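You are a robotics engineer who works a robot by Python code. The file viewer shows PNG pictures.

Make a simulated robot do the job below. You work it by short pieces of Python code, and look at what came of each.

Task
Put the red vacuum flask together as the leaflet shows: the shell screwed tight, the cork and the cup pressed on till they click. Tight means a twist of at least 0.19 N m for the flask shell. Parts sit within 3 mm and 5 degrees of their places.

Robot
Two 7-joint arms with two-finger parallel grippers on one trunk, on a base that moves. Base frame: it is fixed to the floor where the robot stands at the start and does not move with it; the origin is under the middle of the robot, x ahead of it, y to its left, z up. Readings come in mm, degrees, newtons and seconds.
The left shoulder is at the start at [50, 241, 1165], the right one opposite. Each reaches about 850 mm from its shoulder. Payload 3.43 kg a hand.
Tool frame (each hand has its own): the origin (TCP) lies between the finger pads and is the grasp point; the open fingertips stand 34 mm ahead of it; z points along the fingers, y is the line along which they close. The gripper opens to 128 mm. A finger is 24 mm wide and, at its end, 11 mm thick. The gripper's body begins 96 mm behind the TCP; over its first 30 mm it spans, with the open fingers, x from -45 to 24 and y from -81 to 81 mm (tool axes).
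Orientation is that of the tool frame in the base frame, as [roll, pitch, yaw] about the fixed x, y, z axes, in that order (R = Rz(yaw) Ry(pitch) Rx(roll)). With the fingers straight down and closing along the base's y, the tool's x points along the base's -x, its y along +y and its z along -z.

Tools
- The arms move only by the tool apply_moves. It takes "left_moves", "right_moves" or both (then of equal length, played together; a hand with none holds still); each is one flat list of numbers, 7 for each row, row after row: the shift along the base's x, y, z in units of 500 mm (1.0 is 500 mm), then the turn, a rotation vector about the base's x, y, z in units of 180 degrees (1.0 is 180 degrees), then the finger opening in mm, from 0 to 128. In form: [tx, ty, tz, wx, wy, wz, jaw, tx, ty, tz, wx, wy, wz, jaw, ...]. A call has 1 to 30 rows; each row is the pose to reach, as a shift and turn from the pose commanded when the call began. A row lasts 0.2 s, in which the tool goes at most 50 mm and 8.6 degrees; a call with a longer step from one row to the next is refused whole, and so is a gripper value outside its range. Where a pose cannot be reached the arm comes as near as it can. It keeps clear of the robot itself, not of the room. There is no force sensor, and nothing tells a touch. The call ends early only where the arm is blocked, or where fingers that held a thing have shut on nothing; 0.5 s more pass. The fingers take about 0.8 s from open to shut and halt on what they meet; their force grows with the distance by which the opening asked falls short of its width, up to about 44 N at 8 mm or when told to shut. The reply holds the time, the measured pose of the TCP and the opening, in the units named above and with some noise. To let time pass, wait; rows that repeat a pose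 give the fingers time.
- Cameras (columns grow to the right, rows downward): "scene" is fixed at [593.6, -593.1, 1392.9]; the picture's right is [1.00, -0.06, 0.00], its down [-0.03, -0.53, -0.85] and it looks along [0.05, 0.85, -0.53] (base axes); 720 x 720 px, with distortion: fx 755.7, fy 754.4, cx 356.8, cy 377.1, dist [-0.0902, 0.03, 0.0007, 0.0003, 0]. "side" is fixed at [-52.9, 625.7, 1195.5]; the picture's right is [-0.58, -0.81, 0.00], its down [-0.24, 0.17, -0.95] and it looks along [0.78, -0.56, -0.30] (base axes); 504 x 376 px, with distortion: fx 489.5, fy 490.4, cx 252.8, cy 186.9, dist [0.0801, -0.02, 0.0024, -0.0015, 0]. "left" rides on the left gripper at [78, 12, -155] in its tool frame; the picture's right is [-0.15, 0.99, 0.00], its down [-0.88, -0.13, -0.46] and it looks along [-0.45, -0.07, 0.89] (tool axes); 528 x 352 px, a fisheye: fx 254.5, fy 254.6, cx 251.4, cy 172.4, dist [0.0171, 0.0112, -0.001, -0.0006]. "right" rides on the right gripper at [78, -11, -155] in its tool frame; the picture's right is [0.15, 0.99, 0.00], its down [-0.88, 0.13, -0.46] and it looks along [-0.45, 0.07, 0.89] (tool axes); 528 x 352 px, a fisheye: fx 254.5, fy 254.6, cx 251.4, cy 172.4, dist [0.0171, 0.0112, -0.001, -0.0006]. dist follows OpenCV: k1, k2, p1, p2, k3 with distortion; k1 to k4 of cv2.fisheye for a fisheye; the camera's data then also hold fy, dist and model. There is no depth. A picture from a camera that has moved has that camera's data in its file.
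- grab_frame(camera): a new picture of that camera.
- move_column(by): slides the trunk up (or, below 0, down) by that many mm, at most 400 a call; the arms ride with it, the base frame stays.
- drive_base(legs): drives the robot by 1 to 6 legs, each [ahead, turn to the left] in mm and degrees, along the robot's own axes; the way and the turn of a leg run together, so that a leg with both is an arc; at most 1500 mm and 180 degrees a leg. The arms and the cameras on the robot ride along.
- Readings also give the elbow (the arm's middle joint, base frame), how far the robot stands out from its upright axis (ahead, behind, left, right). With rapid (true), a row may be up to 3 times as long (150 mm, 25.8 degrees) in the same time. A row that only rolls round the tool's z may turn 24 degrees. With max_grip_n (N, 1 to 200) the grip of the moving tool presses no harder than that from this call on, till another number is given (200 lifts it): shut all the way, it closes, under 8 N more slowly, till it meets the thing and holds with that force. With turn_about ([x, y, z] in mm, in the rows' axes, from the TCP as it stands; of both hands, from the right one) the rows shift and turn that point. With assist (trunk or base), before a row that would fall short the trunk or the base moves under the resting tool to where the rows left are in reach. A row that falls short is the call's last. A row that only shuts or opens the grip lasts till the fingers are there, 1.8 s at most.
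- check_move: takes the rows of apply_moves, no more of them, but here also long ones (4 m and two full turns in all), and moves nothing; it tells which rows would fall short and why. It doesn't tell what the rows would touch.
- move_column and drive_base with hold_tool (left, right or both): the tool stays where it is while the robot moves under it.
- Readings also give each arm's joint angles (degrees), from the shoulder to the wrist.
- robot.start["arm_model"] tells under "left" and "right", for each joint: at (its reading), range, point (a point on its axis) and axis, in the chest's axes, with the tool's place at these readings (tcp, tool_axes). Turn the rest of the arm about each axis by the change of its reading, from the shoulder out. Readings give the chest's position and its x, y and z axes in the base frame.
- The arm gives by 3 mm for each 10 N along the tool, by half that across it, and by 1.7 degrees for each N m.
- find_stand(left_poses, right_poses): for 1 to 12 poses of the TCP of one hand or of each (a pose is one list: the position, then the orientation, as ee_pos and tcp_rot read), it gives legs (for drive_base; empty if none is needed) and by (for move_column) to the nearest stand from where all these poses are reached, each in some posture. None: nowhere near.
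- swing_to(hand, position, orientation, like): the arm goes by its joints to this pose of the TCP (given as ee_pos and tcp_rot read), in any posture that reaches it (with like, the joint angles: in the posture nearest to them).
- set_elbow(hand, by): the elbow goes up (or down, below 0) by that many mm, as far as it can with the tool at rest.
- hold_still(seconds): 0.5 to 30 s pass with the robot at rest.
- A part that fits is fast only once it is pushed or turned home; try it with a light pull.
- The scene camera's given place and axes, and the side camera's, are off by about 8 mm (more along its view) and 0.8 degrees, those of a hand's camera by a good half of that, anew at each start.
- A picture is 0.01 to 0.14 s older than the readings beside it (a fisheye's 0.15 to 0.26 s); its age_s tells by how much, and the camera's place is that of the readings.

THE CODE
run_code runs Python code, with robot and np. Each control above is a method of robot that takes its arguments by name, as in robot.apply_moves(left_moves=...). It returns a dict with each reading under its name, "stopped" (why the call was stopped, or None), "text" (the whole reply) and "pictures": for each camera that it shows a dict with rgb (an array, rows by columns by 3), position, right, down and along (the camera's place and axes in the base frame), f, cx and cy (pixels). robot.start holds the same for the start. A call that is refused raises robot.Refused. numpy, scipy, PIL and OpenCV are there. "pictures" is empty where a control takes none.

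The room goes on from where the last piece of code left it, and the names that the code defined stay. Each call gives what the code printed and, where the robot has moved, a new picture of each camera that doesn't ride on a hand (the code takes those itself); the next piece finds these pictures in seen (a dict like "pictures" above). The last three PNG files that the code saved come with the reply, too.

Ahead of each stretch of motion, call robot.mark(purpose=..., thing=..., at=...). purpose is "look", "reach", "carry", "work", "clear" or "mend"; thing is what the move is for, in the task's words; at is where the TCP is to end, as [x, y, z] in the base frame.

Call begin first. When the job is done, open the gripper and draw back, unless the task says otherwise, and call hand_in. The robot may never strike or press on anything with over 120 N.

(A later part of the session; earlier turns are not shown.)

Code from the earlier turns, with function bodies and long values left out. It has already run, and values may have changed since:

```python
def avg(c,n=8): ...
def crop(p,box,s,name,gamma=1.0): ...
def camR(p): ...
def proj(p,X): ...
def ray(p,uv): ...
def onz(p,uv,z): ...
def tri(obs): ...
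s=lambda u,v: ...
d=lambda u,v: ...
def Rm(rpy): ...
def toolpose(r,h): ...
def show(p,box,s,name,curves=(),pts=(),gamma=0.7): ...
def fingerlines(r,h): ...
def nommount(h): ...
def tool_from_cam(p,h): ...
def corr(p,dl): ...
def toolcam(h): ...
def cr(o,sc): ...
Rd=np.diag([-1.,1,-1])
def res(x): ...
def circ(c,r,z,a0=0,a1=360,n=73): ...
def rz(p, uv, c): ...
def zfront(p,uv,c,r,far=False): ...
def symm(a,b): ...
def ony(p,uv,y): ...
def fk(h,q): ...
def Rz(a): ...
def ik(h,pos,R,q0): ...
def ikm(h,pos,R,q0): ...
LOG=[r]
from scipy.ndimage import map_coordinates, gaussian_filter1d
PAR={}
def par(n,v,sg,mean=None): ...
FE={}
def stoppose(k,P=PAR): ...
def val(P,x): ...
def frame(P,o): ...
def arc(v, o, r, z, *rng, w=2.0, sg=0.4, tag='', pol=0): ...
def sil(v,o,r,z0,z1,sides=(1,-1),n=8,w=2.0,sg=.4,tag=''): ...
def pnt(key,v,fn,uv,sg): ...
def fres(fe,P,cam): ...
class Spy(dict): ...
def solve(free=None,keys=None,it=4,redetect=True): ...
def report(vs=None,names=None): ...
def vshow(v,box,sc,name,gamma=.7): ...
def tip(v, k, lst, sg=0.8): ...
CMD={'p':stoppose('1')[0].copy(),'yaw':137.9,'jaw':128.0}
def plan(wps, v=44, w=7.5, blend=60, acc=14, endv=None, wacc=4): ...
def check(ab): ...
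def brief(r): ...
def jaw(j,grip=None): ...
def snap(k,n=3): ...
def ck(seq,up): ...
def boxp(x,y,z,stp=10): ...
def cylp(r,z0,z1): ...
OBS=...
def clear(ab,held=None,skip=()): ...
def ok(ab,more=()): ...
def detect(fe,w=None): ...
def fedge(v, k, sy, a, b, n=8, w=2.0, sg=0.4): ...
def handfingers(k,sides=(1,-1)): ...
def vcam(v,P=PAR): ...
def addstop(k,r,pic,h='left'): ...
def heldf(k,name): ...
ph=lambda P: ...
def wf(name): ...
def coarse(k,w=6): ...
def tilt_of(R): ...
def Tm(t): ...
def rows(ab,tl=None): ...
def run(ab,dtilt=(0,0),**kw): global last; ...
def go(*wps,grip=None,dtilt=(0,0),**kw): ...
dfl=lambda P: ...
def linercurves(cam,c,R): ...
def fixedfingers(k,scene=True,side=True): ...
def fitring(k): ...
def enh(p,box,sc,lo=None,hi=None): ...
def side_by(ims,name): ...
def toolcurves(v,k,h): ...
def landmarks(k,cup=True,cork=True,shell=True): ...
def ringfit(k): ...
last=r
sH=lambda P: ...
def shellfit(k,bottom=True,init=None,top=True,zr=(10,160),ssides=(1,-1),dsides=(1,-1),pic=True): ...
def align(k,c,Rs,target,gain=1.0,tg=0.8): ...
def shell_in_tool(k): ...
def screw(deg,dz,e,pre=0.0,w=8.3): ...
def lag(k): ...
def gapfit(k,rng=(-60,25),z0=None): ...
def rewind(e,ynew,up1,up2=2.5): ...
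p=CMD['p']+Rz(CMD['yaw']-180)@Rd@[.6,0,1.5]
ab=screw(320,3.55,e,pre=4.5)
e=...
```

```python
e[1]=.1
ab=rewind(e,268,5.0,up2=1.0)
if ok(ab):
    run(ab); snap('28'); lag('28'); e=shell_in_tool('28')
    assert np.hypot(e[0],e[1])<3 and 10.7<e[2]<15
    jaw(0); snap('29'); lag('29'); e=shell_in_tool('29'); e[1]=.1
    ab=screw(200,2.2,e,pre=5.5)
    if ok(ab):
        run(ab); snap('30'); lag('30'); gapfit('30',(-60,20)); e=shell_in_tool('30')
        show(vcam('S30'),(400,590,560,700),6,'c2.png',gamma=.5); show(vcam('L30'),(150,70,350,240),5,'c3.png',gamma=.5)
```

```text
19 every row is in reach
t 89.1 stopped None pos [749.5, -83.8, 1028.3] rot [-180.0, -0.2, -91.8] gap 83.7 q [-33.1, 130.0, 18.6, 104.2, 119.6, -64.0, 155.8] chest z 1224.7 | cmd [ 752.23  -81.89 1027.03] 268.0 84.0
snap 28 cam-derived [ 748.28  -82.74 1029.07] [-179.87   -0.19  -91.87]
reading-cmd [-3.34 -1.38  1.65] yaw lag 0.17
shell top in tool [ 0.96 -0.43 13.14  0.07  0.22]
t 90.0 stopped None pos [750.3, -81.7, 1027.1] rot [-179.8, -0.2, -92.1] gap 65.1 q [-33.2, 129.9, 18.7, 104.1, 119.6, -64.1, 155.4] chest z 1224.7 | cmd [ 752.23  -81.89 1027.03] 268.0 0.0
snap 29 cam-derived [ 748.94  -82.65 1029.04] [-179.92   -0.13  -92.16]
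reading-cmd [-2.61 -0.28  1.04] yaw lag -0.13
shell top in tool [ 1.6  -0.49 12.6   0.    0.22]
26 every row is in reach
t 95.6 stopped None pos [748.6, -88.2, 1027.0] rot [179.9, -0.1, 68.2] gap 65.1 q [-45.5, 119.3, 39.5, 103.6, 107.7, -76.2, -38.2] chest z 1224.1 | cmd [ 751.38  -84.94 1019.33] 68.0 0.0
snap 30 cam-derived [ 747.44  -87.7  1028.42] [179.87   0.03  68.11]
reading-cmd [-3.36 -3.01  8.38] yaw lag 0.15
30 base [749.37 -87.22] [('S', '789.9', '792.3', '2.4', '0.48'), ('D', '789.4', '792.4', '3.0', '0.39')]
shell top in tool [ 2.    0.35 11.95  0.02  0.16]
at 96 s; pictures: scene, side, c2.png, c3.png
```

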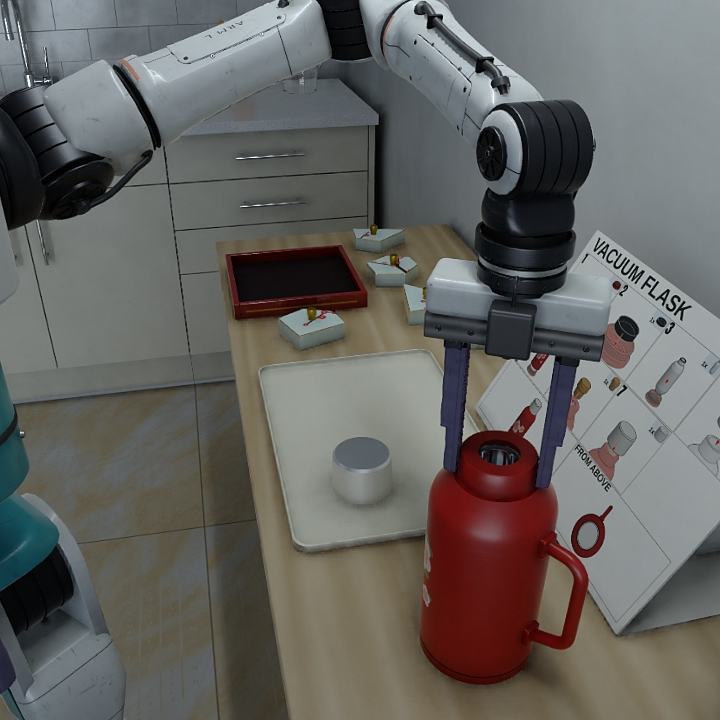

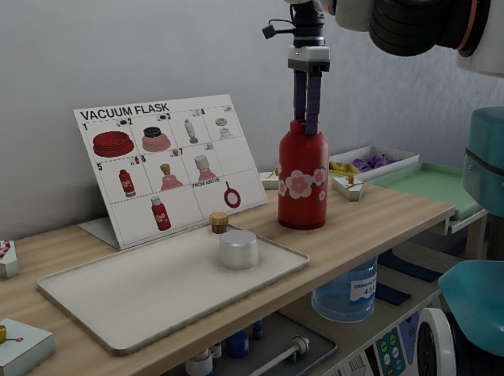

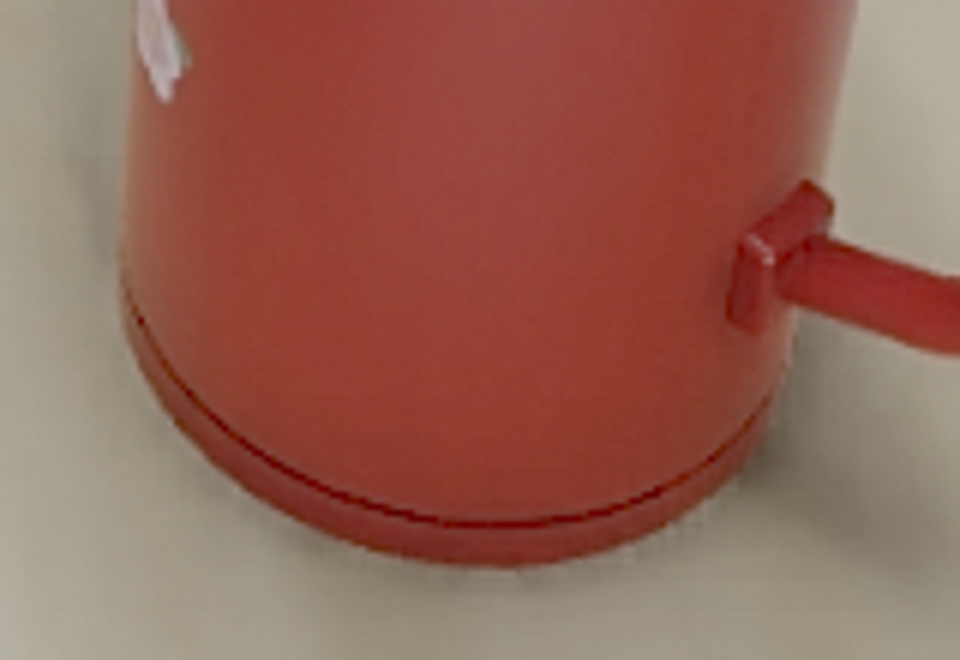

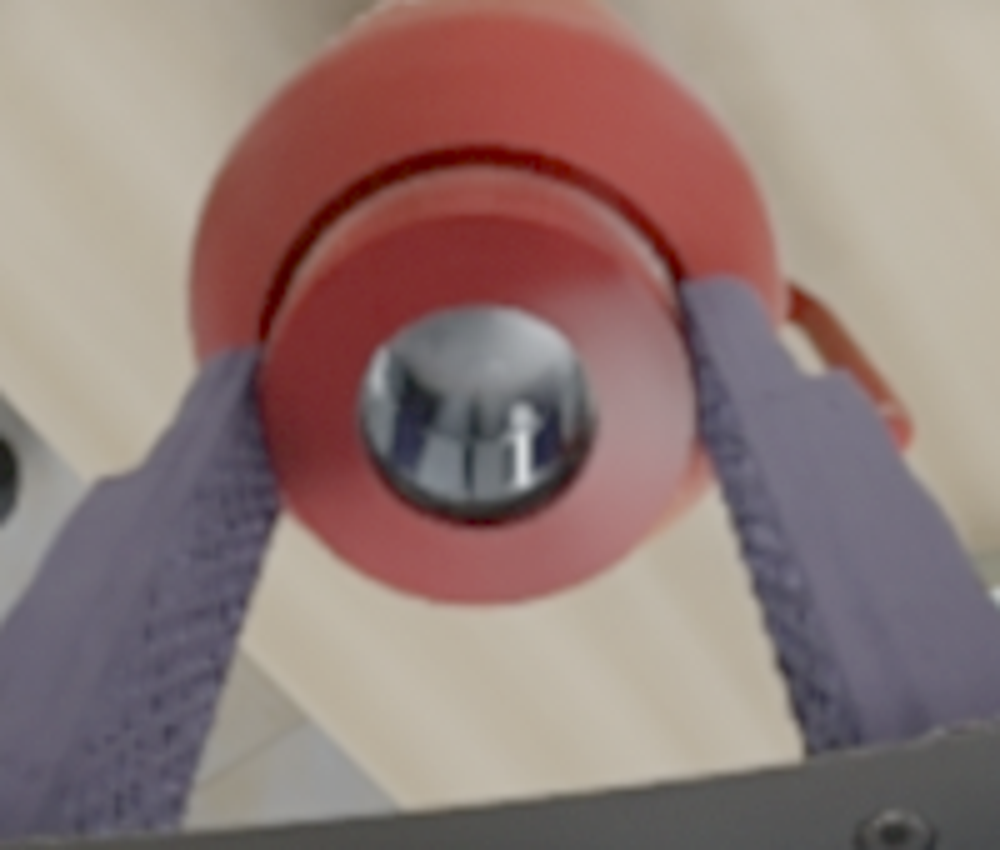

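```python
def seam(k,rg=(-35,15),g=1.6):
    cam=vcam('S'+k); c=PAR['bs'+k]; a0=np.degrees(np.arctan2(*(cam['position'][:2]-c)[::-1])); zs=np.arange(785,806,.1); img=((cam['rgb']/255.)**g).sum(2)
    pr=np.array([map_coordinates(img,proj(cam,circ(c,55.8,z,a0+rg[0],a0+rg[1],80))[:,::-1].T,order=1).mean() for z in zs])
    i=pr.argmin(); ref=np.where(np.arange(len(zs))<i,pr[5:20].mean(),pr[-25:].mean()); dk=1-pr/ref
    return round((dk[15:-25].sum()*.1),2),round(float(zs[i]),1),pr/ref
for k in('22','23','24','25','27','30'): print(k,[seam(k,g=g)[:2] for g in(1,1.6,2.2)])
def topfit(k,rng):
    n='tp'+k; par(n,np.r_[PAR['bs'+k],1012,0,0],[.3,.3,6,.01,.01])
    for w in(5,2):
        arc('S'+k,wf(n),'s_ri',0,*rng,w=w,tag='t'); arc('D'+k,wf(n),'s_rn',0,(150,210),w=2,tag='t'); solve([n],[q for q in FE if q[0]=='S'+k and q[-1]=='t'],it=6)
    print(k,PAR[n][:3])
topfit('25',[(-80,80)]); gapfit('28',(-30,60)); topfit('28',[(-80,80)]); topfit('30',[(-80,80)])
for r in LOG[-12:]: print(r['time_s'],r['left_ee_pos'],r['left_tcp_rot'],r['cmd'].round(2),r['left_joint angles'][6])
```

```text
22 [(np.float64(5.82), 796.1), (np.float64(7.26), 795.5), (np.float64(8.35), 795.5)]
23 [(np.float64(5.37), 795.2), (np.float64(6.74), 794.3), (np.float64(7.73), 794.3)]
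24 [(np.float64(4.47), 793.2), (np.float64(5.66), 793.2), (np.float64(6.59), 793.2)]
25 [(np.float64(4.49), 793.3), (np.float64(5.72), 793.3), (np.float64(6.67), 793.3)]
27 [(np.float64(1.98), 791.4), (np.float64(2.9), 791.4), (np.float64(3.7), 791.4)]
30 [(np.float64(1.51), 791.0), (np.float64(2.24), 791.0), (np.float64(2.94), 791.0)]
25 [ 751.33  -82.67 1015.56]
28 base [750.87 -83.79] [('S', '790.2', '793.1', '2.9', '0.36'), ('D', '789.7', '793.0', '3.3', '0.35')]
28 [ 750.8   -83.77 1012.06]
30 [ 749.41  -87.24 1011.21]
58.7 [754.2, -78.5, 1055.5] [179.8, -0.5, -98.0] [ 754.07  -76.98 1056.06  262.      0.  ] 147.9
60.1 [751.2, -81.3, 1037.4] [179.6, 0.1, -97.9] [ 752.92  -78.77 1035.88  262.      0.  ] 148.9
61.3 [750.6, -80.9, 1031.4] [-180.0, 0.0, -97.9] [ 752.92  -78.77 1028.88  262.      0.  ] 149.4
65.0 [751.2, -84.8, 1031.7] [179.8, 0.0, 132.1] [ 753.13  -80.83 1024.88  132.      0.  ] 24.0
70.0 [749.5, -82.7, 1029.1] [179.9, -0.2, -47.9] [ 751.54  -78.76 1023.08  -48.      0.  ] -153.9
74.6 [751.6, -82.4, 1032.2] [-179.9, 0.2, -91.9] [ 752.34  -79.8  1030.58  268.     84.  ] 155.4
75.7 [750.6, -81.5, 1031.7] [180.0, 0.1, -91.8] [ 752.31  -80.4  1029.08  268.      0.  ] 155.5
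82.2 [751.1, -85.6, 1027.8] [180.0, -0.1, 26.1] [ 750.85  -82.34 1021.89   25.95    0.  ] -80.2
84.5 [749.8, -83.3, 1026.8] [-179.9, -0.3, -52.1] [ 751.37  -80.63 1021.03  -52.      0.  ] -157.5
89.1 [749.5, -83.8, 1028.3] [-180.0, -0.2, -91.8] [ 752.23  -81.89 1027.03  268.     84.  ] 155.8
90.0 [750.3, -81.7, 1027.1] [-179.8, -0.2, -92.1] [ 752.23  -81.89 1027.03  268.      0.  ] 155.4
95.6 [748.6, -88.2, 1027.0] [179.9, -0.1, 68.2] [ 751.38  -84.94 1019.33   68.      0.  ] -38.2
at 96 s; pictures: none, as the robot has not moved
```

```python
S30b=avg('scene',10)
def hole(p,c,name=None,sc=14,g=.5):
    u=proj(p,c)[0].astype(int); return show(p,(u[0]-28,u[1]-22,u[0]+28,u[1]+22),sc,name,gamma=g)
c30=dict(vcam('S30')); c30['rgb']=S30b['rgb']
side_by([hole(vcam('S25'),PAR['tp25'][:3]),hole(vcam('S28'),PAR['tp28'][:3])],'c1.png'); side_by([hole(c30,PAR['tp30'][:3]),hole(vcam('S16'),PAR['ring2'][:3],g=.8)],'c2.png')
def wall(cam,c,r):
    a0=np.degrees(np.arctan2(*(cam['position'][:2]-c[:2])[::-1])); zs=np.arange(2,-16,-.5)
    return [(float(z),[int(map_coordinates(cam['rgb'][...,j].astype(float),proj(cam,circ(c,r,c[2]+z,a0+160,a0+200,20))[:,::-1].T,order=1).mean()) for j in(0,1)]) for z in zs]
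c,Rs=wf('sh19')(PAR); print('19',wall(vcam('S19'),c+Rs[:,2]*sH(PAR),17.5)[:20])
print('25',wall(vcam('S25'),PAR['tp25'][:3],17.5)); print('28',wall(vcam('S28'),PAR['tp28'][:3],17.5)); print('30',wall(c30,PAR['tp30'][:3],17.5))
print({n:PAR[n].round(1).tolist() for n in('zt','ztray','b_z0','b_zf','b_zt','p_zt','pad2','l_zt','ltop','g_zt','ring2','s_zt')})
show(vcam('S16'),(495,325,570,455),9,'c3.png',gamma=.6)
```

```text
19 [(2.0, [128, 53]), (1.5, [129, 54]), (1.0, [128, 56]), (0.5, [112, 47]), (0.0, [84, 27]), (-0.5, [59, 10]), (-1.0, [52, 9]), (-1.5, [50, 10]), (-2.0, [49, 10]), (-2.5, [48, 9]), (-3.0, [47, 9]), (-3.5, [45, 9]), (-4.0, [43, 10]), (-4.5, [33, 7]), (-5.0, [19, 1]), (-5.5, [9, 0]), (-6.0, [5, 0]), (-6.5, [4, 0]), (-7.0, [3, 0]), (-7.5, [3, 0])]
25 [(2.0, [92, 23]), (1.5, [88, 23]), (1.0, [76, 19]), (0.5, [61, 10]), (0.0, [48, 5]), (-0.5, [39, 3]), (-1.0, [35, 3]), (-1.5, [33, 5]), (-2.0, [32, 6]), (-2.5, [31, 6]), (-3.0, [30, 7]), (-3.5, [28, 8]), (-4.0, [26, 9]), (-4.5, [23, 11]), (-5.0, [22, 13]), (-5.5, [20, 15]), (-6.0, [18, 16]), (-6.5, [18, 16]), (-7.0, [17, 16]), (-7.5, [17, 16]), (-8.0, [17, 16]), (-8.5, [17, 17]), (-9.0, [18, 17]), (-9.5, [18, 17]), (-10.0, [18, 17]), (-10.5, [17, 16]), (-11.0, [15, 15]), (-11.5, [14, 14]), (-12.0, [14, 13]), (-12.5, [13, 13]), (-13.0, [10, 11]), (-13.5, [12, 14]), (-14.0, [30, 32]), (-14.5, [53, 55]), (-15.0, [66, 66]), (-15.5, [65, 63])]
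28 [(2.0, [90, 21]), (1.5, [86, 22]), (1.0, [76, 18]), (0.5, [64, 12]), (0.0, [51, 6]), (-0.5, [40, 2]), (-1.0, [36, 3]), (-1.5, [35, 4]), (-2.0, [34, 5]), (-2.5, [33, 6]), (-3.0, [31, 7]), (-3.5, [30, 8]), (-4.0, [28, 9]), (-4.5, [26, 12]), (-5.0, [24, 14]), (-5.5, [22, 16]), (-6.0, [20, 16]), (-6.5, [19, 18]), (-7.0, [20, 20]), (-7.5, [22, 21]), (-8.0, [22, 22]), (-8.5, [21, 21]), (-9.0, [20, 20]), (-9.5, [17, 18]), (-10.0, [17, 19]), (-10.5, [29, 31]), (-11.0, [50, 52]), (-11.5, [63, 63]), (-12.0, [61, 58]), (-12.5, [47, 40]), (-13.0, [28, 18]), (-13.5, [21, 7]), (-14.0, [25, 10]), (-14.5, [30, 15]), (-15.0, [34, 19]), (-15.5, [37, 24])]
30 [(2.0, [63, 16]), (1.5, [59, 16]), (1.0, [52, 13]), (0.5, [43, 8]), (0.0, [35, 4]), (-0.5, [29, 3]), (-1.0, [27, 4]), (-1.5, [26, 4]), (-2.0, [25, 5]), (-2.5, [24, 5]), (-3.0, [23, 5]), (-3.5, [21, 5]), (-4.0, [20, 7]), (-4.5, [21, 11]), (-5.0, [24, 17]), (-5.5, [27, 23]), (-6.0, [28, 27]), (-6.5, [28, 28]), (-7.0, [27, 27]), (-7.5, [24, 25]), (-8.0, [22, 23]), (-8.5, [21, 23]), (-9.0, [27, 28]), (-9.5, [39, 39]), (-10.0, [47, 46]), (-10.5, [41, 38]), (-11.0, [33, 28]), (-11.5, [33, 27]), (-12.0, [36, 28]), (-12.5, [38, 31]), (-13.0, [41, 34]), (-13.5, [43, 37]), (-14.0, [45, 40]), (-14.5, [47, 44]), (-15.0, [49, 47]), (-15.5, [51, 50])]
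{'zt': [779.9], 'ztray': [783.4], 'b_z0': [782.9], 'b_zf': [790.9], 'b_zt': [811.0], 'p_zt': [799.1], 'pad2': [750.9, -81.5, 800.5, -0.7, -1.0], 'l_zt': [992.7], 'ltop': [751.3, -82.1, 1001.9, 0.2, -0.0], 'g_zt': [795.6], 'ring2': [751.5, -83.7, 1006.1, 0.5, -0.1], 's_zt': [1003.4]}
at 96 s; pictures: c1.png, c2.png, c3.png
```

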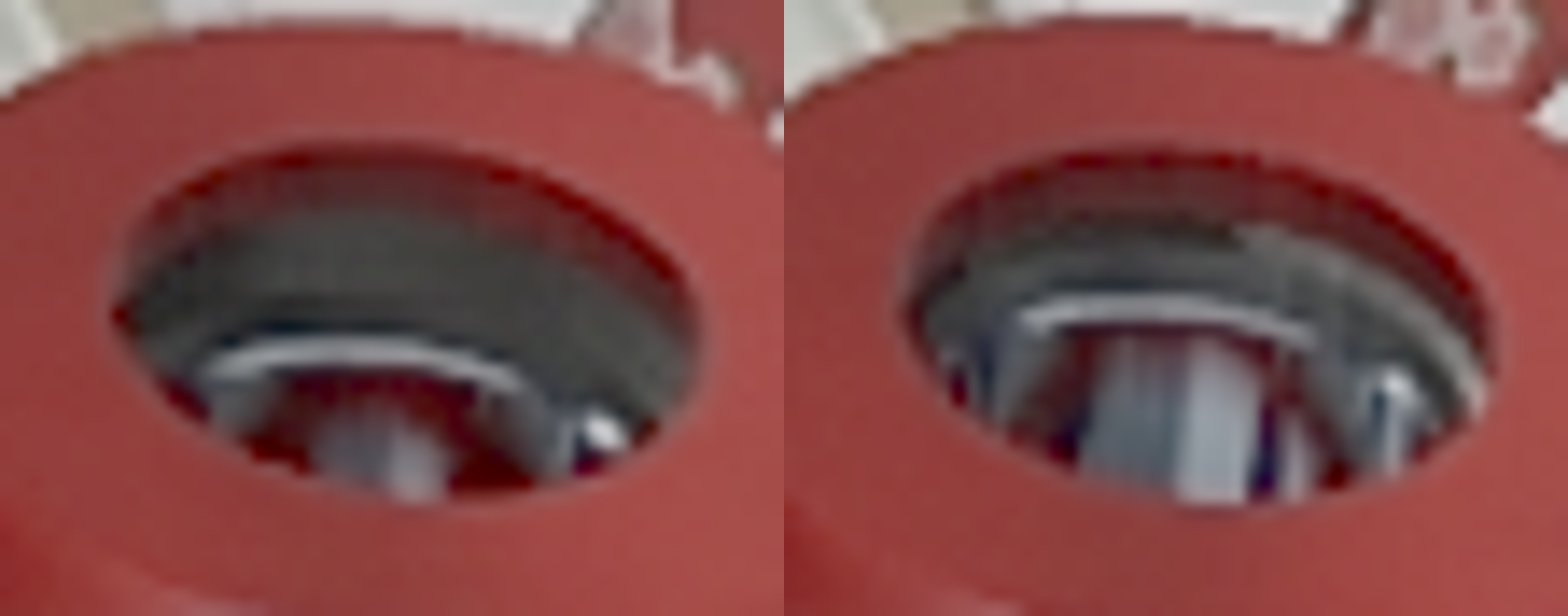

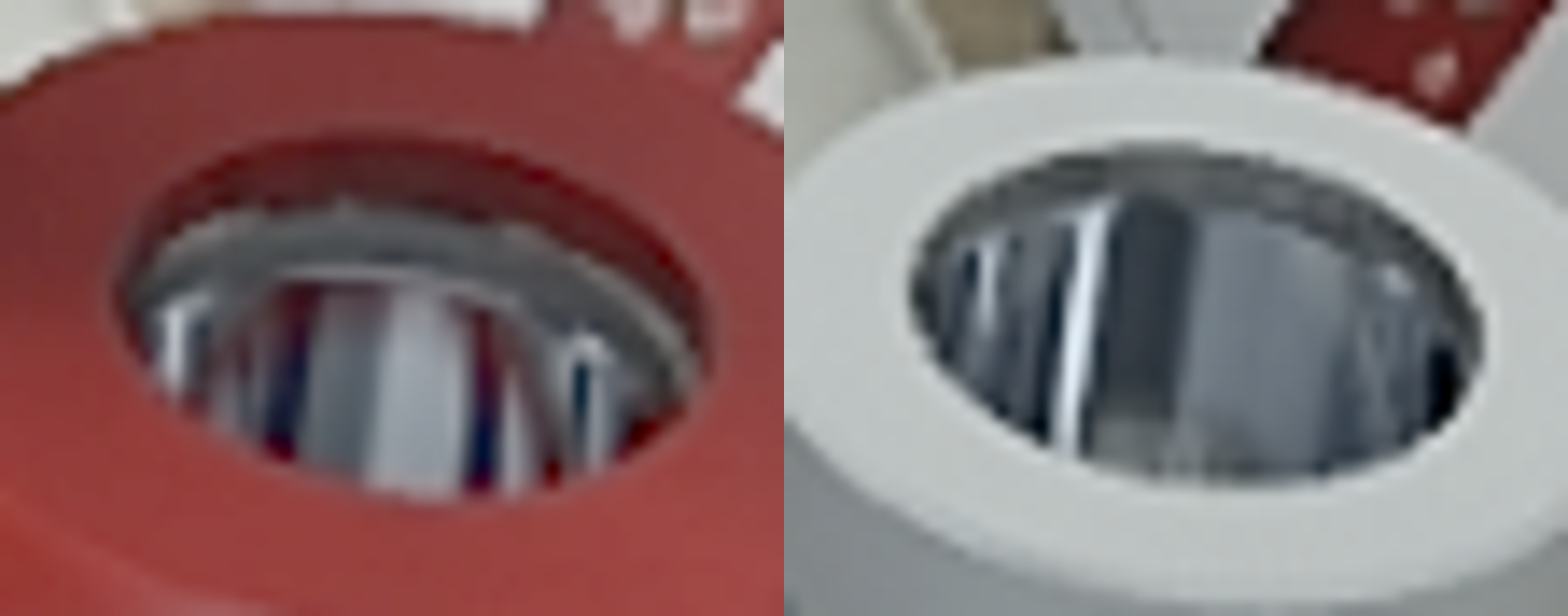

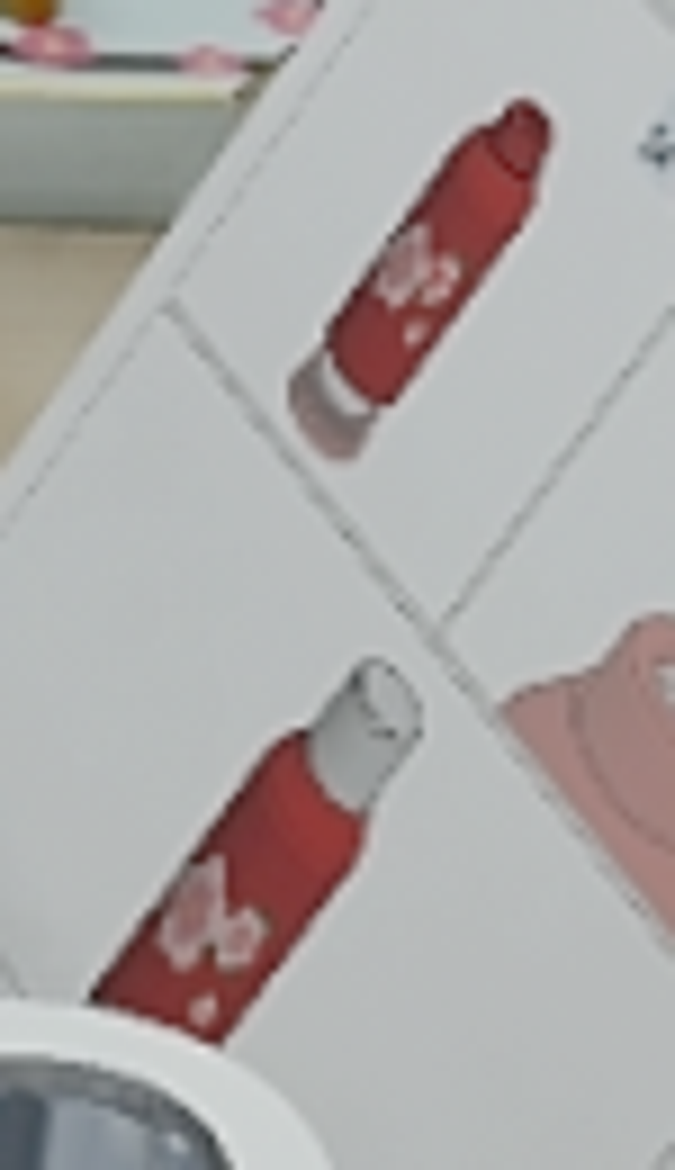

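```python
e=np.array([1.5,.1,0]); p=CMD['p']-[0,0,5]; y0=CMD['yaw']; E=lambda yy:Rz(yy-180)@Rd@e
ab=np.array([[*(CMD['p']-[0,0,2.5]),y0,0],[*p,y0-2,0]]+[[*(p+E(y0)-E(y0-a)-[0,0,a/90]),y0-a,0] for a in(8,16,24,32,40,48)])
if ok(ab):
    run(ab,max_grip_n=200); snap('31'); lag('31'); gapfit('31',(-60,-10)); topfit('31',[(-80,20)]); topfit('30',[(-80,20)]); shell_in_tool('31')
    for k in('27','30','31'): print(k,[seam(k,(-55,-10),g=g)[:2] for g in(1,1.6)])
    show(vcam('S31'),(400,590,560,700),6,'c2.png',gamma=.5); side_by([show(vcam('L'+k),(180,90,350,220),3,None,gamma=.5) for k in('29','30','31')],'c3.png')
```

```text
8 every row is in reach
t 97.5 stopped None pos [748.8, -88.6, 1026.8] rot [179.7, 0.0, 20.6] gap 65.2 q [-48.4, 118.0, 43.4, 103.3, 106.1, -77.8, -85.3] chest z 1224.4 | cmd [ 750.59  -84.01 1013.8 ] 20.0 0.0
snap 31 cam-derived [ 747.02  -88.68 1026.16] [179.83  -0.    20.65]
reading-cmd [-2.68 -4.63 12.69] yaw lag 0.63
31 base [750.24 -88.23] [('S', '789.7', '792.3', '2.6', '0.54'), ('D', '789.2', '792.3', '3.1', '0.39')]
31 [ 750.13  -88.2  1011.1 ]
30 [ 749.37  -87.23 1011.24]
shell top in tool [ 1.71  0.18 12.38  0.23  0.2 ]
27 [(np.float64(1.93), 791.3), (np.float64(2.71), 791.3)]
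30 [(np.float64(1.45), 790.9), (np.float64(2.09), 790.9)]
31 [(np.float64(1.22), 790.9), (np.float64(1.76), 790.9)]
at 97 s; pictures: scene, side, c2.png, c3.png
```

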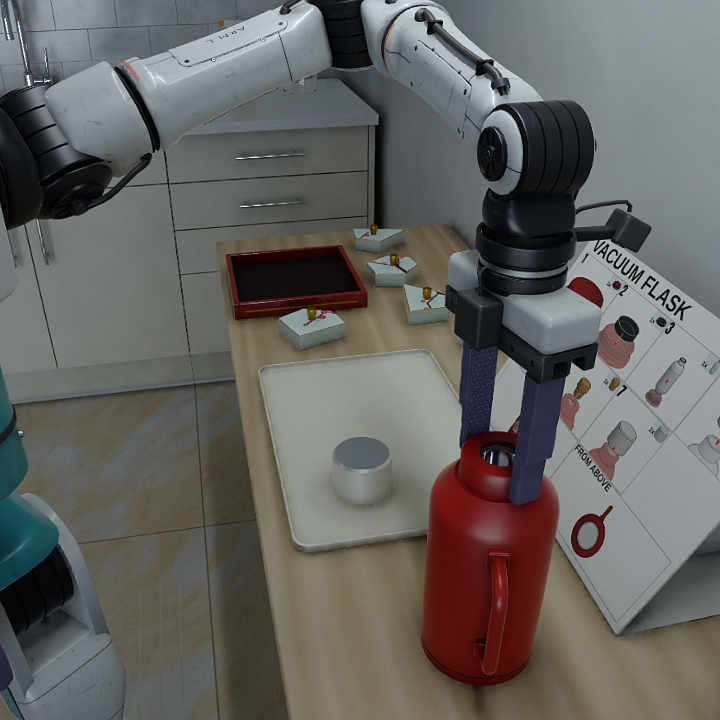

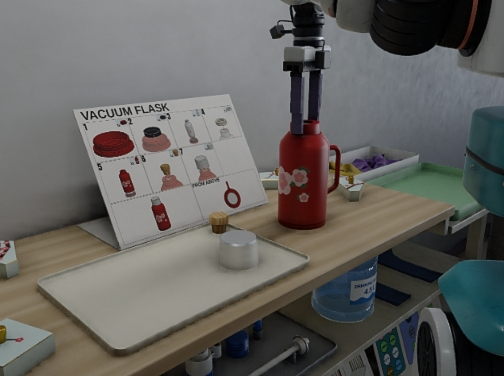

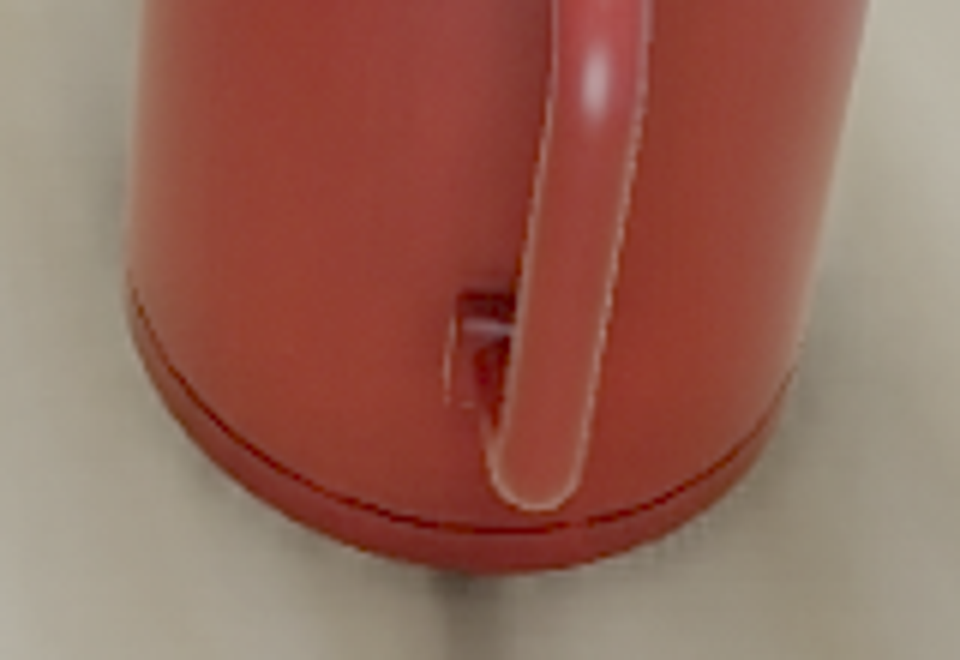

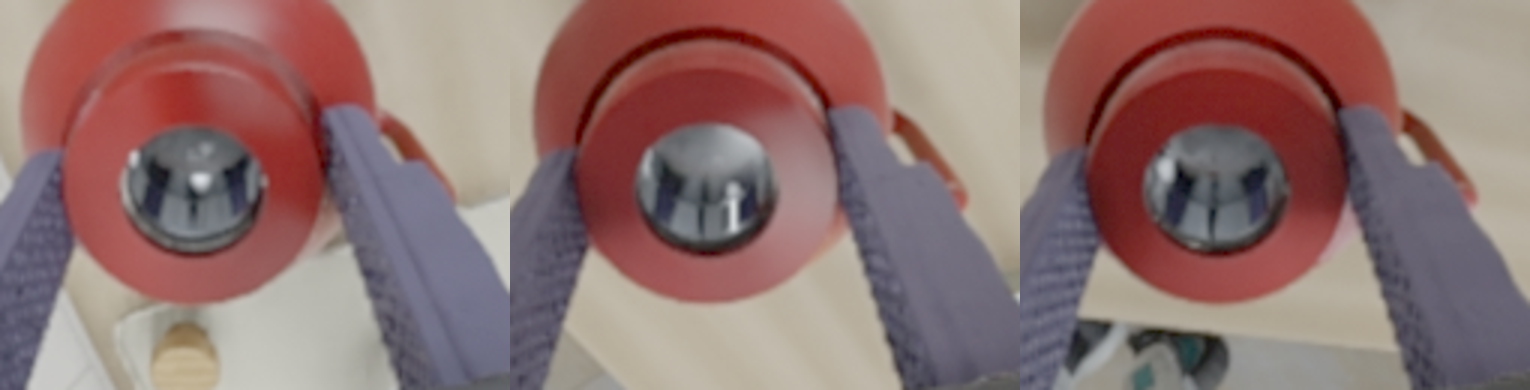

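```python
p=CMD['p']-[0,0,3]; y0=CMD['yaw']
ab=np.array([[*p,y0-2,0]]+[[*(p+E(y0)-E(y0-a)),y0-a,0] for a in(8,16,24,32)])
if ok(ab):
    run(ab); snap('32'); lag('32'); gapfit('32',(15,55)); gapfit('31',(15,55)); shell_in_tool('32')
    for k in('27','30','31','32'): print(k,[seam(k,rg,g=1.6)[:2] for rg in((-70,-50),(12,35))])
    show(vcam('S32'),(400,590,560,700),6,'c2.png',gamma=.5)
```

```text
5 every row is in reach
t 98.8 stopped None pos [748.3, -88.5, 1026.7] rot [179.8, -0.4, -10.9] gap 65.2 q [-50.6, 116.6, 46.5, 103.9, 104.3, -78.9, -116.2] chest z 1227.3 | cmd [ 750.59  -83.18 1010.8 ] -12.0 0.0
snap 32 cam-derived [ 746.73  -86.42 1026.5 ] [179.81  -0.49 -10.97]
reading-cmd [-3.08 -4.28 15.8 ] yaw lag 1.06
32 base [749.98 -88.78] [('S', '789.9', '792.3', '2.4', '0.51'), ('D', '789.2', '792.2', '3.0', '0.42')]
31 base [750.24 -88.24] [('S', '789.7', '792.2', '2.5', '0.53'), ('D', '789.2', '792.3', '3.1', '0.39')]
shell top in tool [ 1.83  0.18 12.13  0.16 -0.16]
27 [(np.float64(2.93), 790.9), (np.float64(2.79), 791.6)]
30 [(np.float64(2.17), 790.3), (np.float64(1.91), 791.1)]
31 [(np.float64(1.9), 790.4), (np.float64(1.69), 791.0)]
32 [(np.float64(0.83), 789.8), (np.float64(1.76), 791.3)]
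at 99 s; pictures: scene, side, c2.png
```

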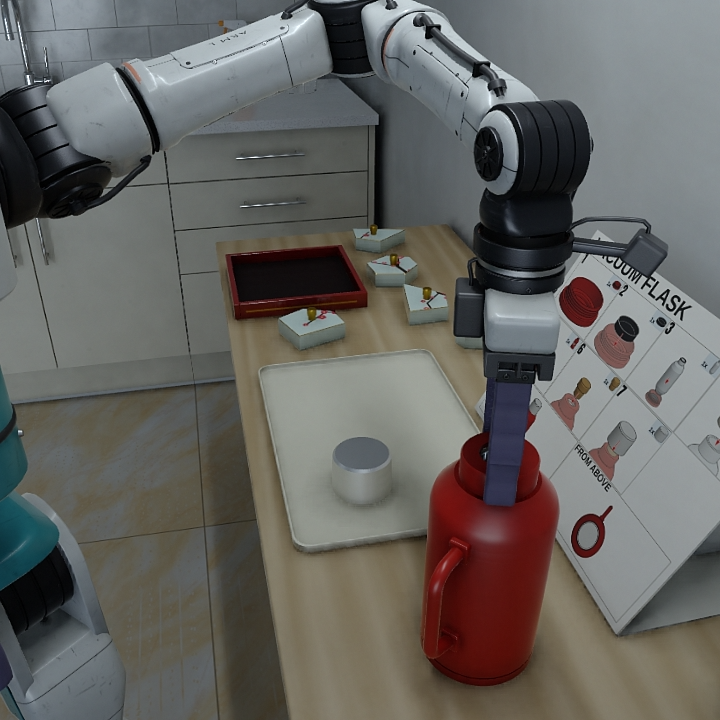

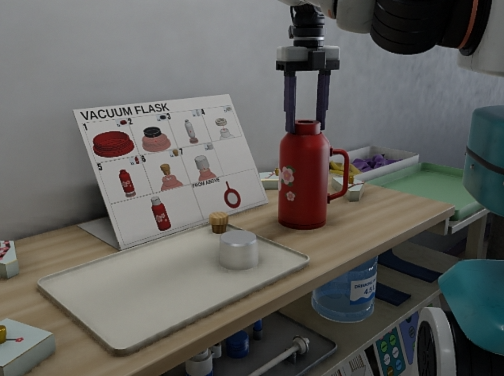

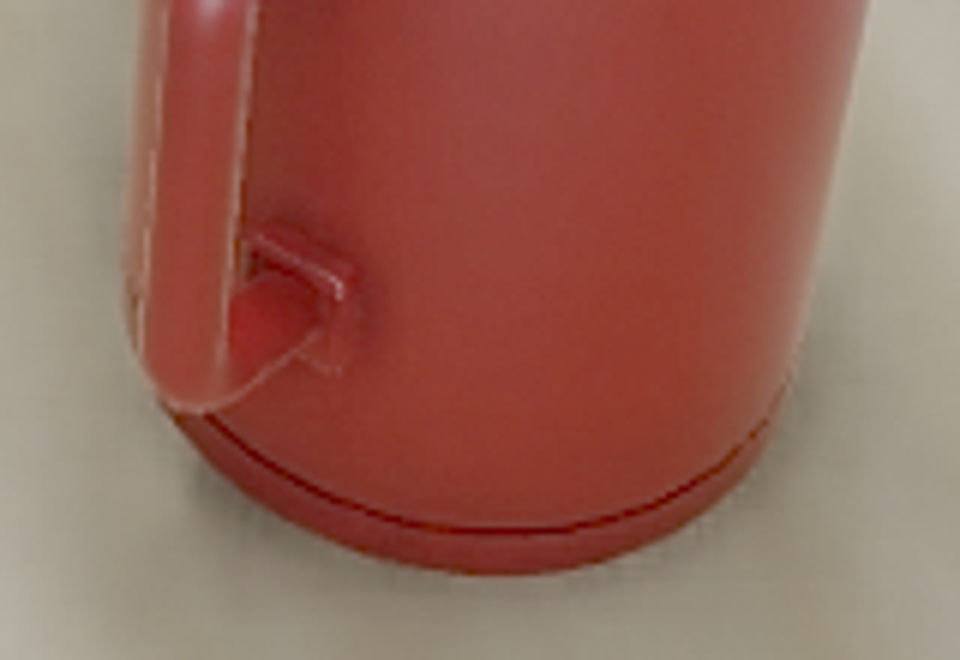

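```python
OBS={'flask':[(750,-88.8),[(56,780,973),(45,973,988),(33,988,1011)]],'cup':OBS['cup'],'cork':OBS['cork']}
kx,ky=PAR['cork']; p=CMD['p']+[0,-2,14.3]; y0=CMD['yaw']
rel=np.array([[*(CMD['p']+[0,-1,7]),y0+.4,0],[*p,y0+.8,0],[*p,y0+.8,84]])
sv=dict(CMD); CMD.update(p=p,yaw=y0+.8,jaw=84)
ab=plan([(p[0],p[1],1075,5,84),(790,60,1060,50,70),(kx+1.5,ky,900,90,60),(kx+1.5,ky,868,90,58)],blend=[28,70,20],w=8.4); cl=clear(ab); print(cl); CMD.update(sv)
if ok(np.r_[rel,ab],[(kx,ky,838,90,50),(kx,ky,950,90,50),(790,60,1080,90,50),(750,-89,1085,90,50),(750,-89,1035,90,50)]):
    robot.mark(purpose="clear",thing="red flask shell",at=[750,-88,1075])
    run(rel)
    robot.mark(purpose="reach",thing="cork",at=[800,107,839])
    run(ab); snap('33'); c=vcam('L33'); show(c,(0,0,528,352),3,'c1.png',[proj(c,circ(PAR['cork'],20.5,PAR['k_zt'][0]))]); gapfit('33',(15,55)); print(seam('33',(12,35))[:2])
```

```text
{'flask': 3, 'cup': 78, 'cork': 15, 'leaflet': 37}
19 every row is in reach
t 99.8 stopped None pos [749.8, -89.0, 1024.4] rot [-179.8, 0.0, -11.1] gap 84.3 q [-50.6, 117.1, 46.2, 103.6, 104.8, -79.1, -116.5] chest z 1226.3 | cmd [ 750.59  -85.18 1025.1 ] -11.2 84.0
t 103.5 stopped None pos [800.7, 104.8, 870.1] rot [-180.0, -0.3, 89.9] gap 60.2 q [-43.3, 89.2, 21.9, 95.3, 87.1, -69.0, -42.6] chest z 1226.0 | cmd [801.61 107.26 868.  ] 90.0 58.0
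snap 33 cam-derived [799.19 104.45 869.6 ] [180.    -0.22  89.76]
33 base [750.   -88.78] [('S', '790.0', '792.4', '2.4', '0.5'), ('D', '789.4', '792.5', '3.1', '0.5')]
(np.float64(1.64), 791.3)
at 103 s; pictures: scene, side, c1.png
```

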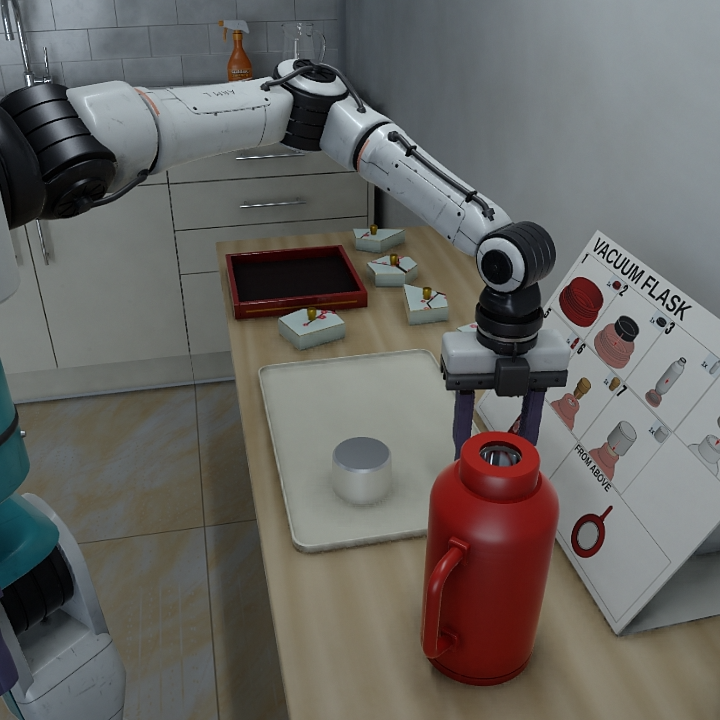

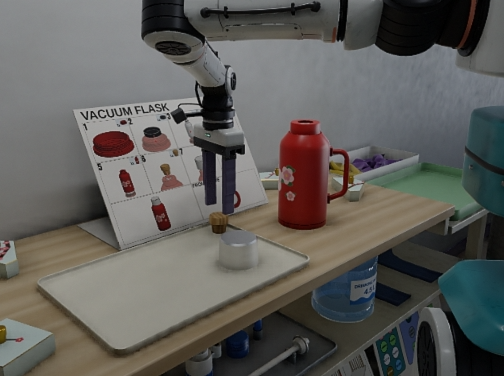

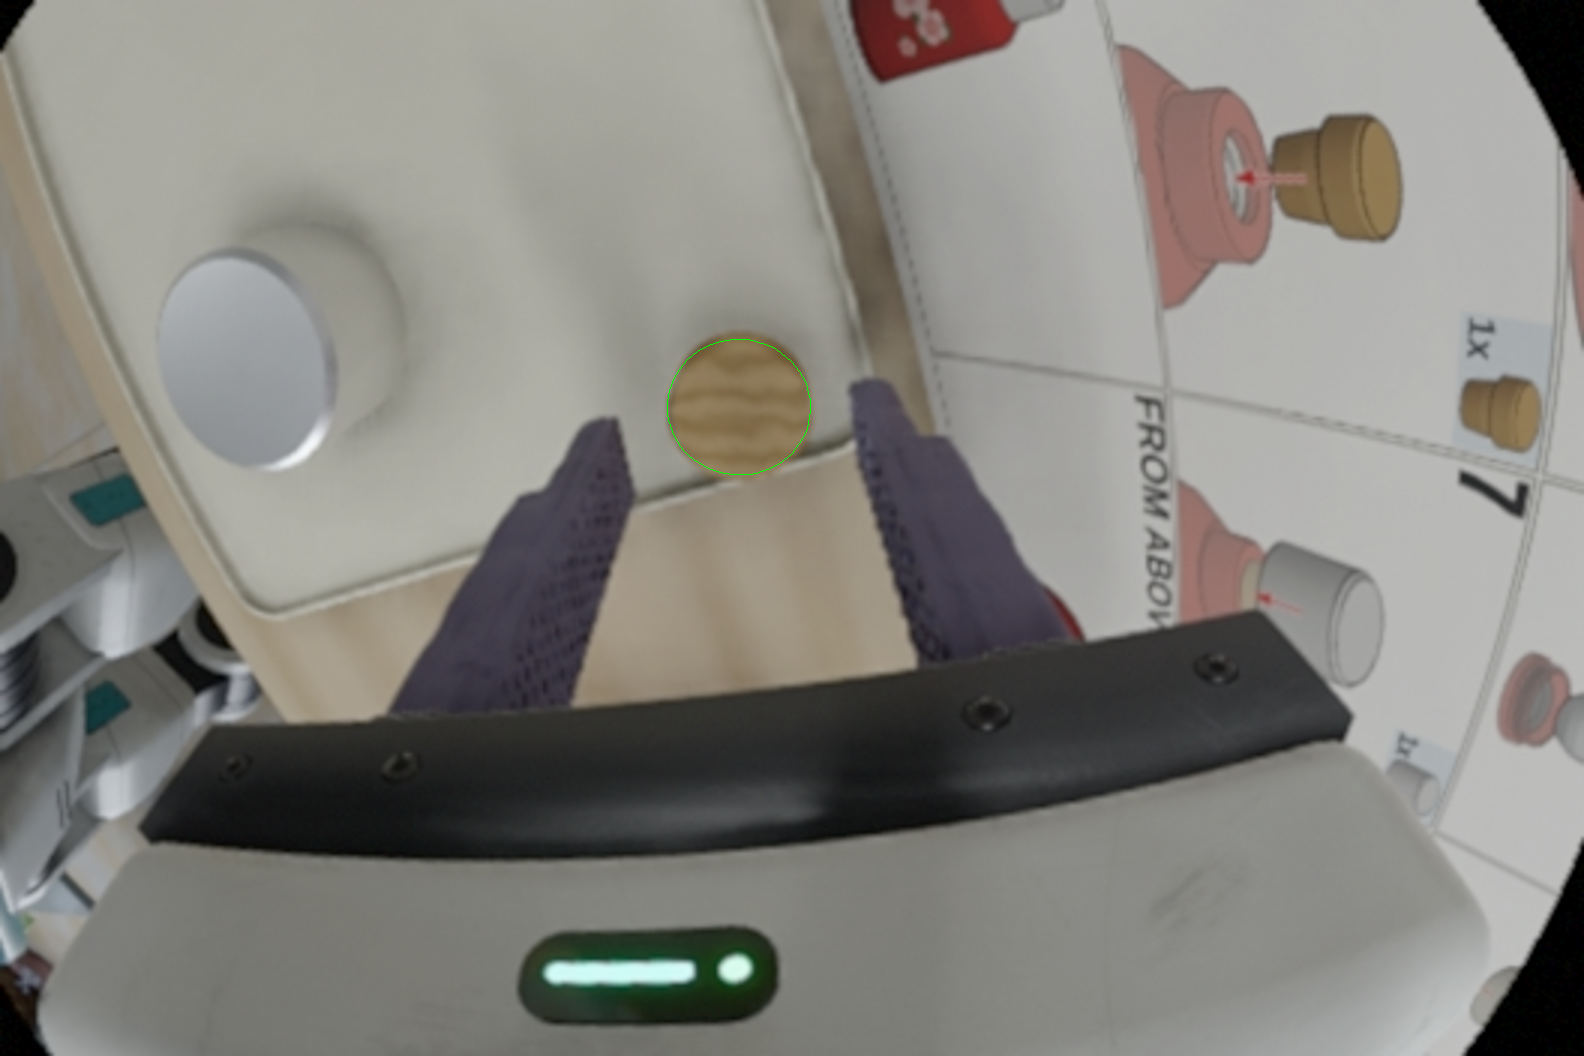

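```python
k='33'; handfingers(k); arc('L33','cork','k_r',lambda P:P['k_zt'][0]-1,(70,140),(220,290),w=2.5); arc('L33','cork','k_r','k_zb',(-40,40),w=2.5); arc('L33','cup',36.3,lambda P:P['c_zt'][0]-3,(100,260),w=3)
fedge('D33',k,-1,(1,1,None),(-1,1,None),n=4)
solve(['st_33'],[q for q in FE if q[0]=='L33' or q[:2]==('D33','fin')],it=6); report(['L33'],['st_33','cork','k_zt','k_zb','k_r','k_rs','c_zt']); t,R=stoppose(k); print(t,tilt_of(R))
print('head underside',zfront(vcam('S0'),s(955,1088),PAR['cork'],20.5),zfront(vcam('D0'),d(756,580),PAR['cork'],20.5))
dv=np.r_[PAR['cork'],840.0]-t; print(dv); assert np.abs(dv[:2]).max()<5
go((*(CMD['p']+dv*[.85,.85,1]),90,52),acc=8,endv=4); jaw(0,grip=40); snap('34')
show(vcam('L34'),(170,100,320,220),7,'c1.png'); show(vcam('D34'),(190,190,250,245),14,'c2.png')
```

```text
('L33', 'fin', 1, (1, 0, None), (-1, 0, None)) 6 / 6 mean -0.38 rms 0.47
('L33', 'fin', 1, (-1, 0, None), (-1, 0, -20)) 8 / 8 mean -0.28 rms 0.30
('L33', 'fin', -1, (1, 0, None), (-1, 0, None)) 6 / 6 mean 0.15 rms 0.20
('L33', 'fin', -1, (-1, 0, None), (-1, 0, -20)) 8 / 8 mean 0.22 rms 0.29
('L33', 'cork', 'k_r', '', '') 18 / 18 mean -0.10 rms 0.65
('L33', 'cork', 'k_r', 'k_zb', '') 11 / 11 mean 0.05 rms 0.14
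('L33', 'cup', '', '', '') 21 / 21 mean 0.59 rms 1.17
st_33 [ 0.17  1.68  0.65  0.4  -0.02  0.06] ±0.44; cork [800.11 107.26] ±0.42; k_zt [819.25] ±0.64; k_zb [802.56] ±2.37; k_r [21.07] ±0.14; k_rs [14.73] ±0.29; c_zt [832.66] ±0.54
[800.11 106.3  870.5 ] [ 0.66 -0.02]
head underside 804.9 806.4
[  0.     0.95 -30.5 ]
t 104.8 stopped None pos [801.3, 105.9, 838.6] rot [-179.9, -0.3, 89.9] gap 53.0 q [-49.9, 96.0, 17.5, 92.4, 92.8, -57.6, -42.9] chest z 1226.0 | cmd [801.62 108.06 837.5 ] 90.0 52.0
t 106.1 stopped None pos [801.3, 105.9, 838.7] rot [-179.9, -0.3, 89.9] gap 40.1 q [-49.9, 95.9, 17.5, 92.4, 92.8, -57.6, -42.9] chest z 1226.0 | cmd [801.62 108.06 837.5 ] 90.0 0.0
snap 34 cam-derived [799.54 105.51 838.37] [-179.94   -0.25   89.85]
at 106 s; pictures: scene, side, c1.png, c2.png
```

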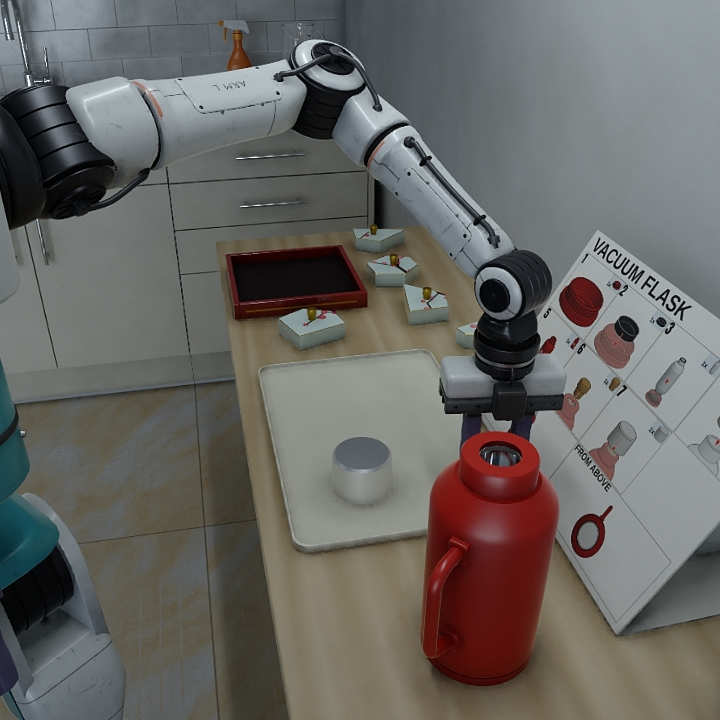

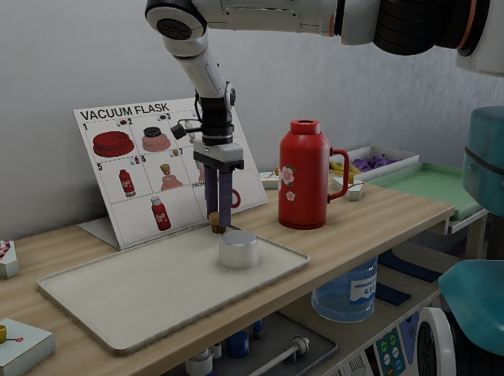

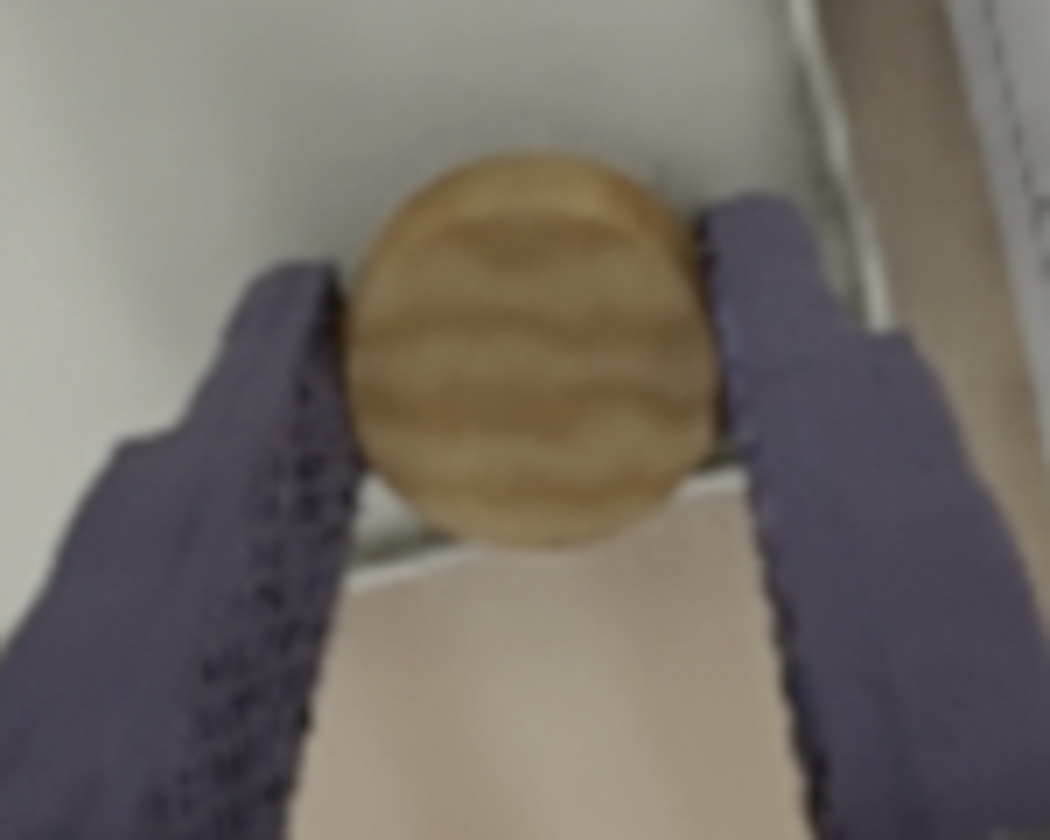

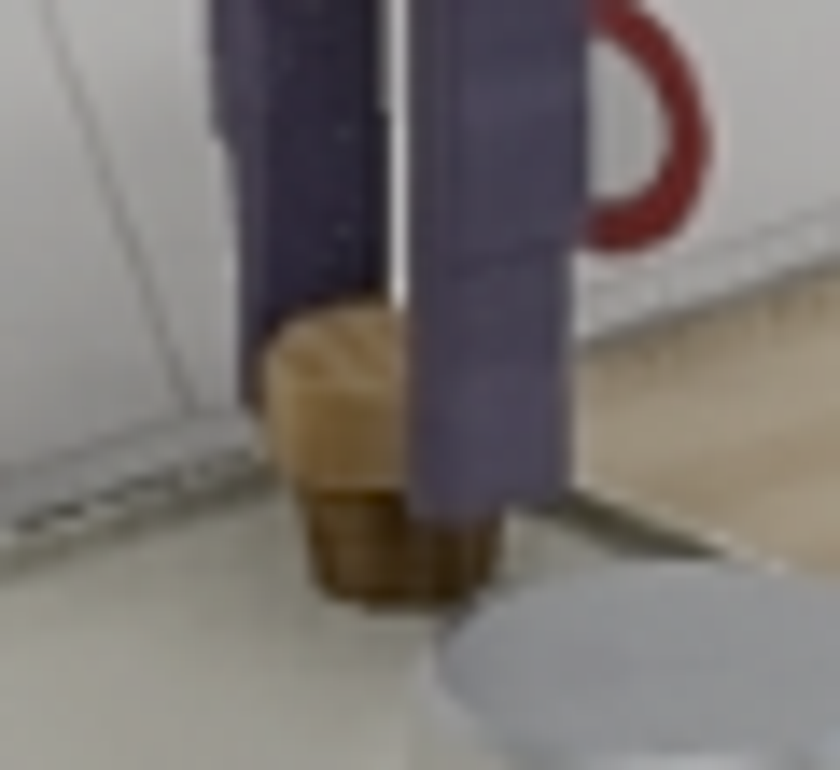

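```python
topfit('33',[(-90,90)]); TP=PAR['tp33'][:3].copy(); p0=CMD['p'].copy(); KH=cylp(21,20,57)
robot.mark(purpose="carry",thing="cork into the flask's mouth",at=[750,-89,1045])
for wp in ([(p0[0],p0[1],900,90,0),(775,40,1100,90,0),(TP[0]+1.5,TP[1]+2,1100,90,0),(TP[0]+1.5,TP[1]+2,1075,90,0)],[(p0[0],p0[1],900,90,0),(730,50,1110,90,0),(TP[0]+1.5,TP[1]+2,1100,90,0),(TP[0]+1.5,TP[1]+2,1075,90,0)]):
    ab=plan(wp,blend=[40,80,18],v=42,acc=11); cl=clear(ab,KH,skip=['cork']); print(cl)
    if ok(ab,[(750,-89,1030,90,0)]):
        run(ab); snap('35'); show(vcam('L35'),(170,80,330,220),6,'c1.png'); show(vcam('S35'),(445,375,565,495),8,'c2.png'); show(vcam('D35'),(275,85,335,145),14,'c3.png'); break
```

```text
33 [ 750.03  -88.8  1011.2 ]
{'flask': 7, 'cup': 98, 'leaflet': 28}
14 every row is in reach
t 109.2 stopped None pos [751.7, -88.6, 1078.9] rot [-179.9, -0.2, 90.0] gap 40.1 q [-41.4, 119.9, 43.1, 101.2, 111.2, -83.9, -17.6] chest z 1225.8 | cmd [ 751.53  -86.8  1075.  ] 90.0 0.0
snap 35 cam-derived [ 749.06  -88.52 1077.39] [-179.9    -0.24   89.88]
at 109 s; pictures: scene, side, c1.png, c2.png, c3.png
```

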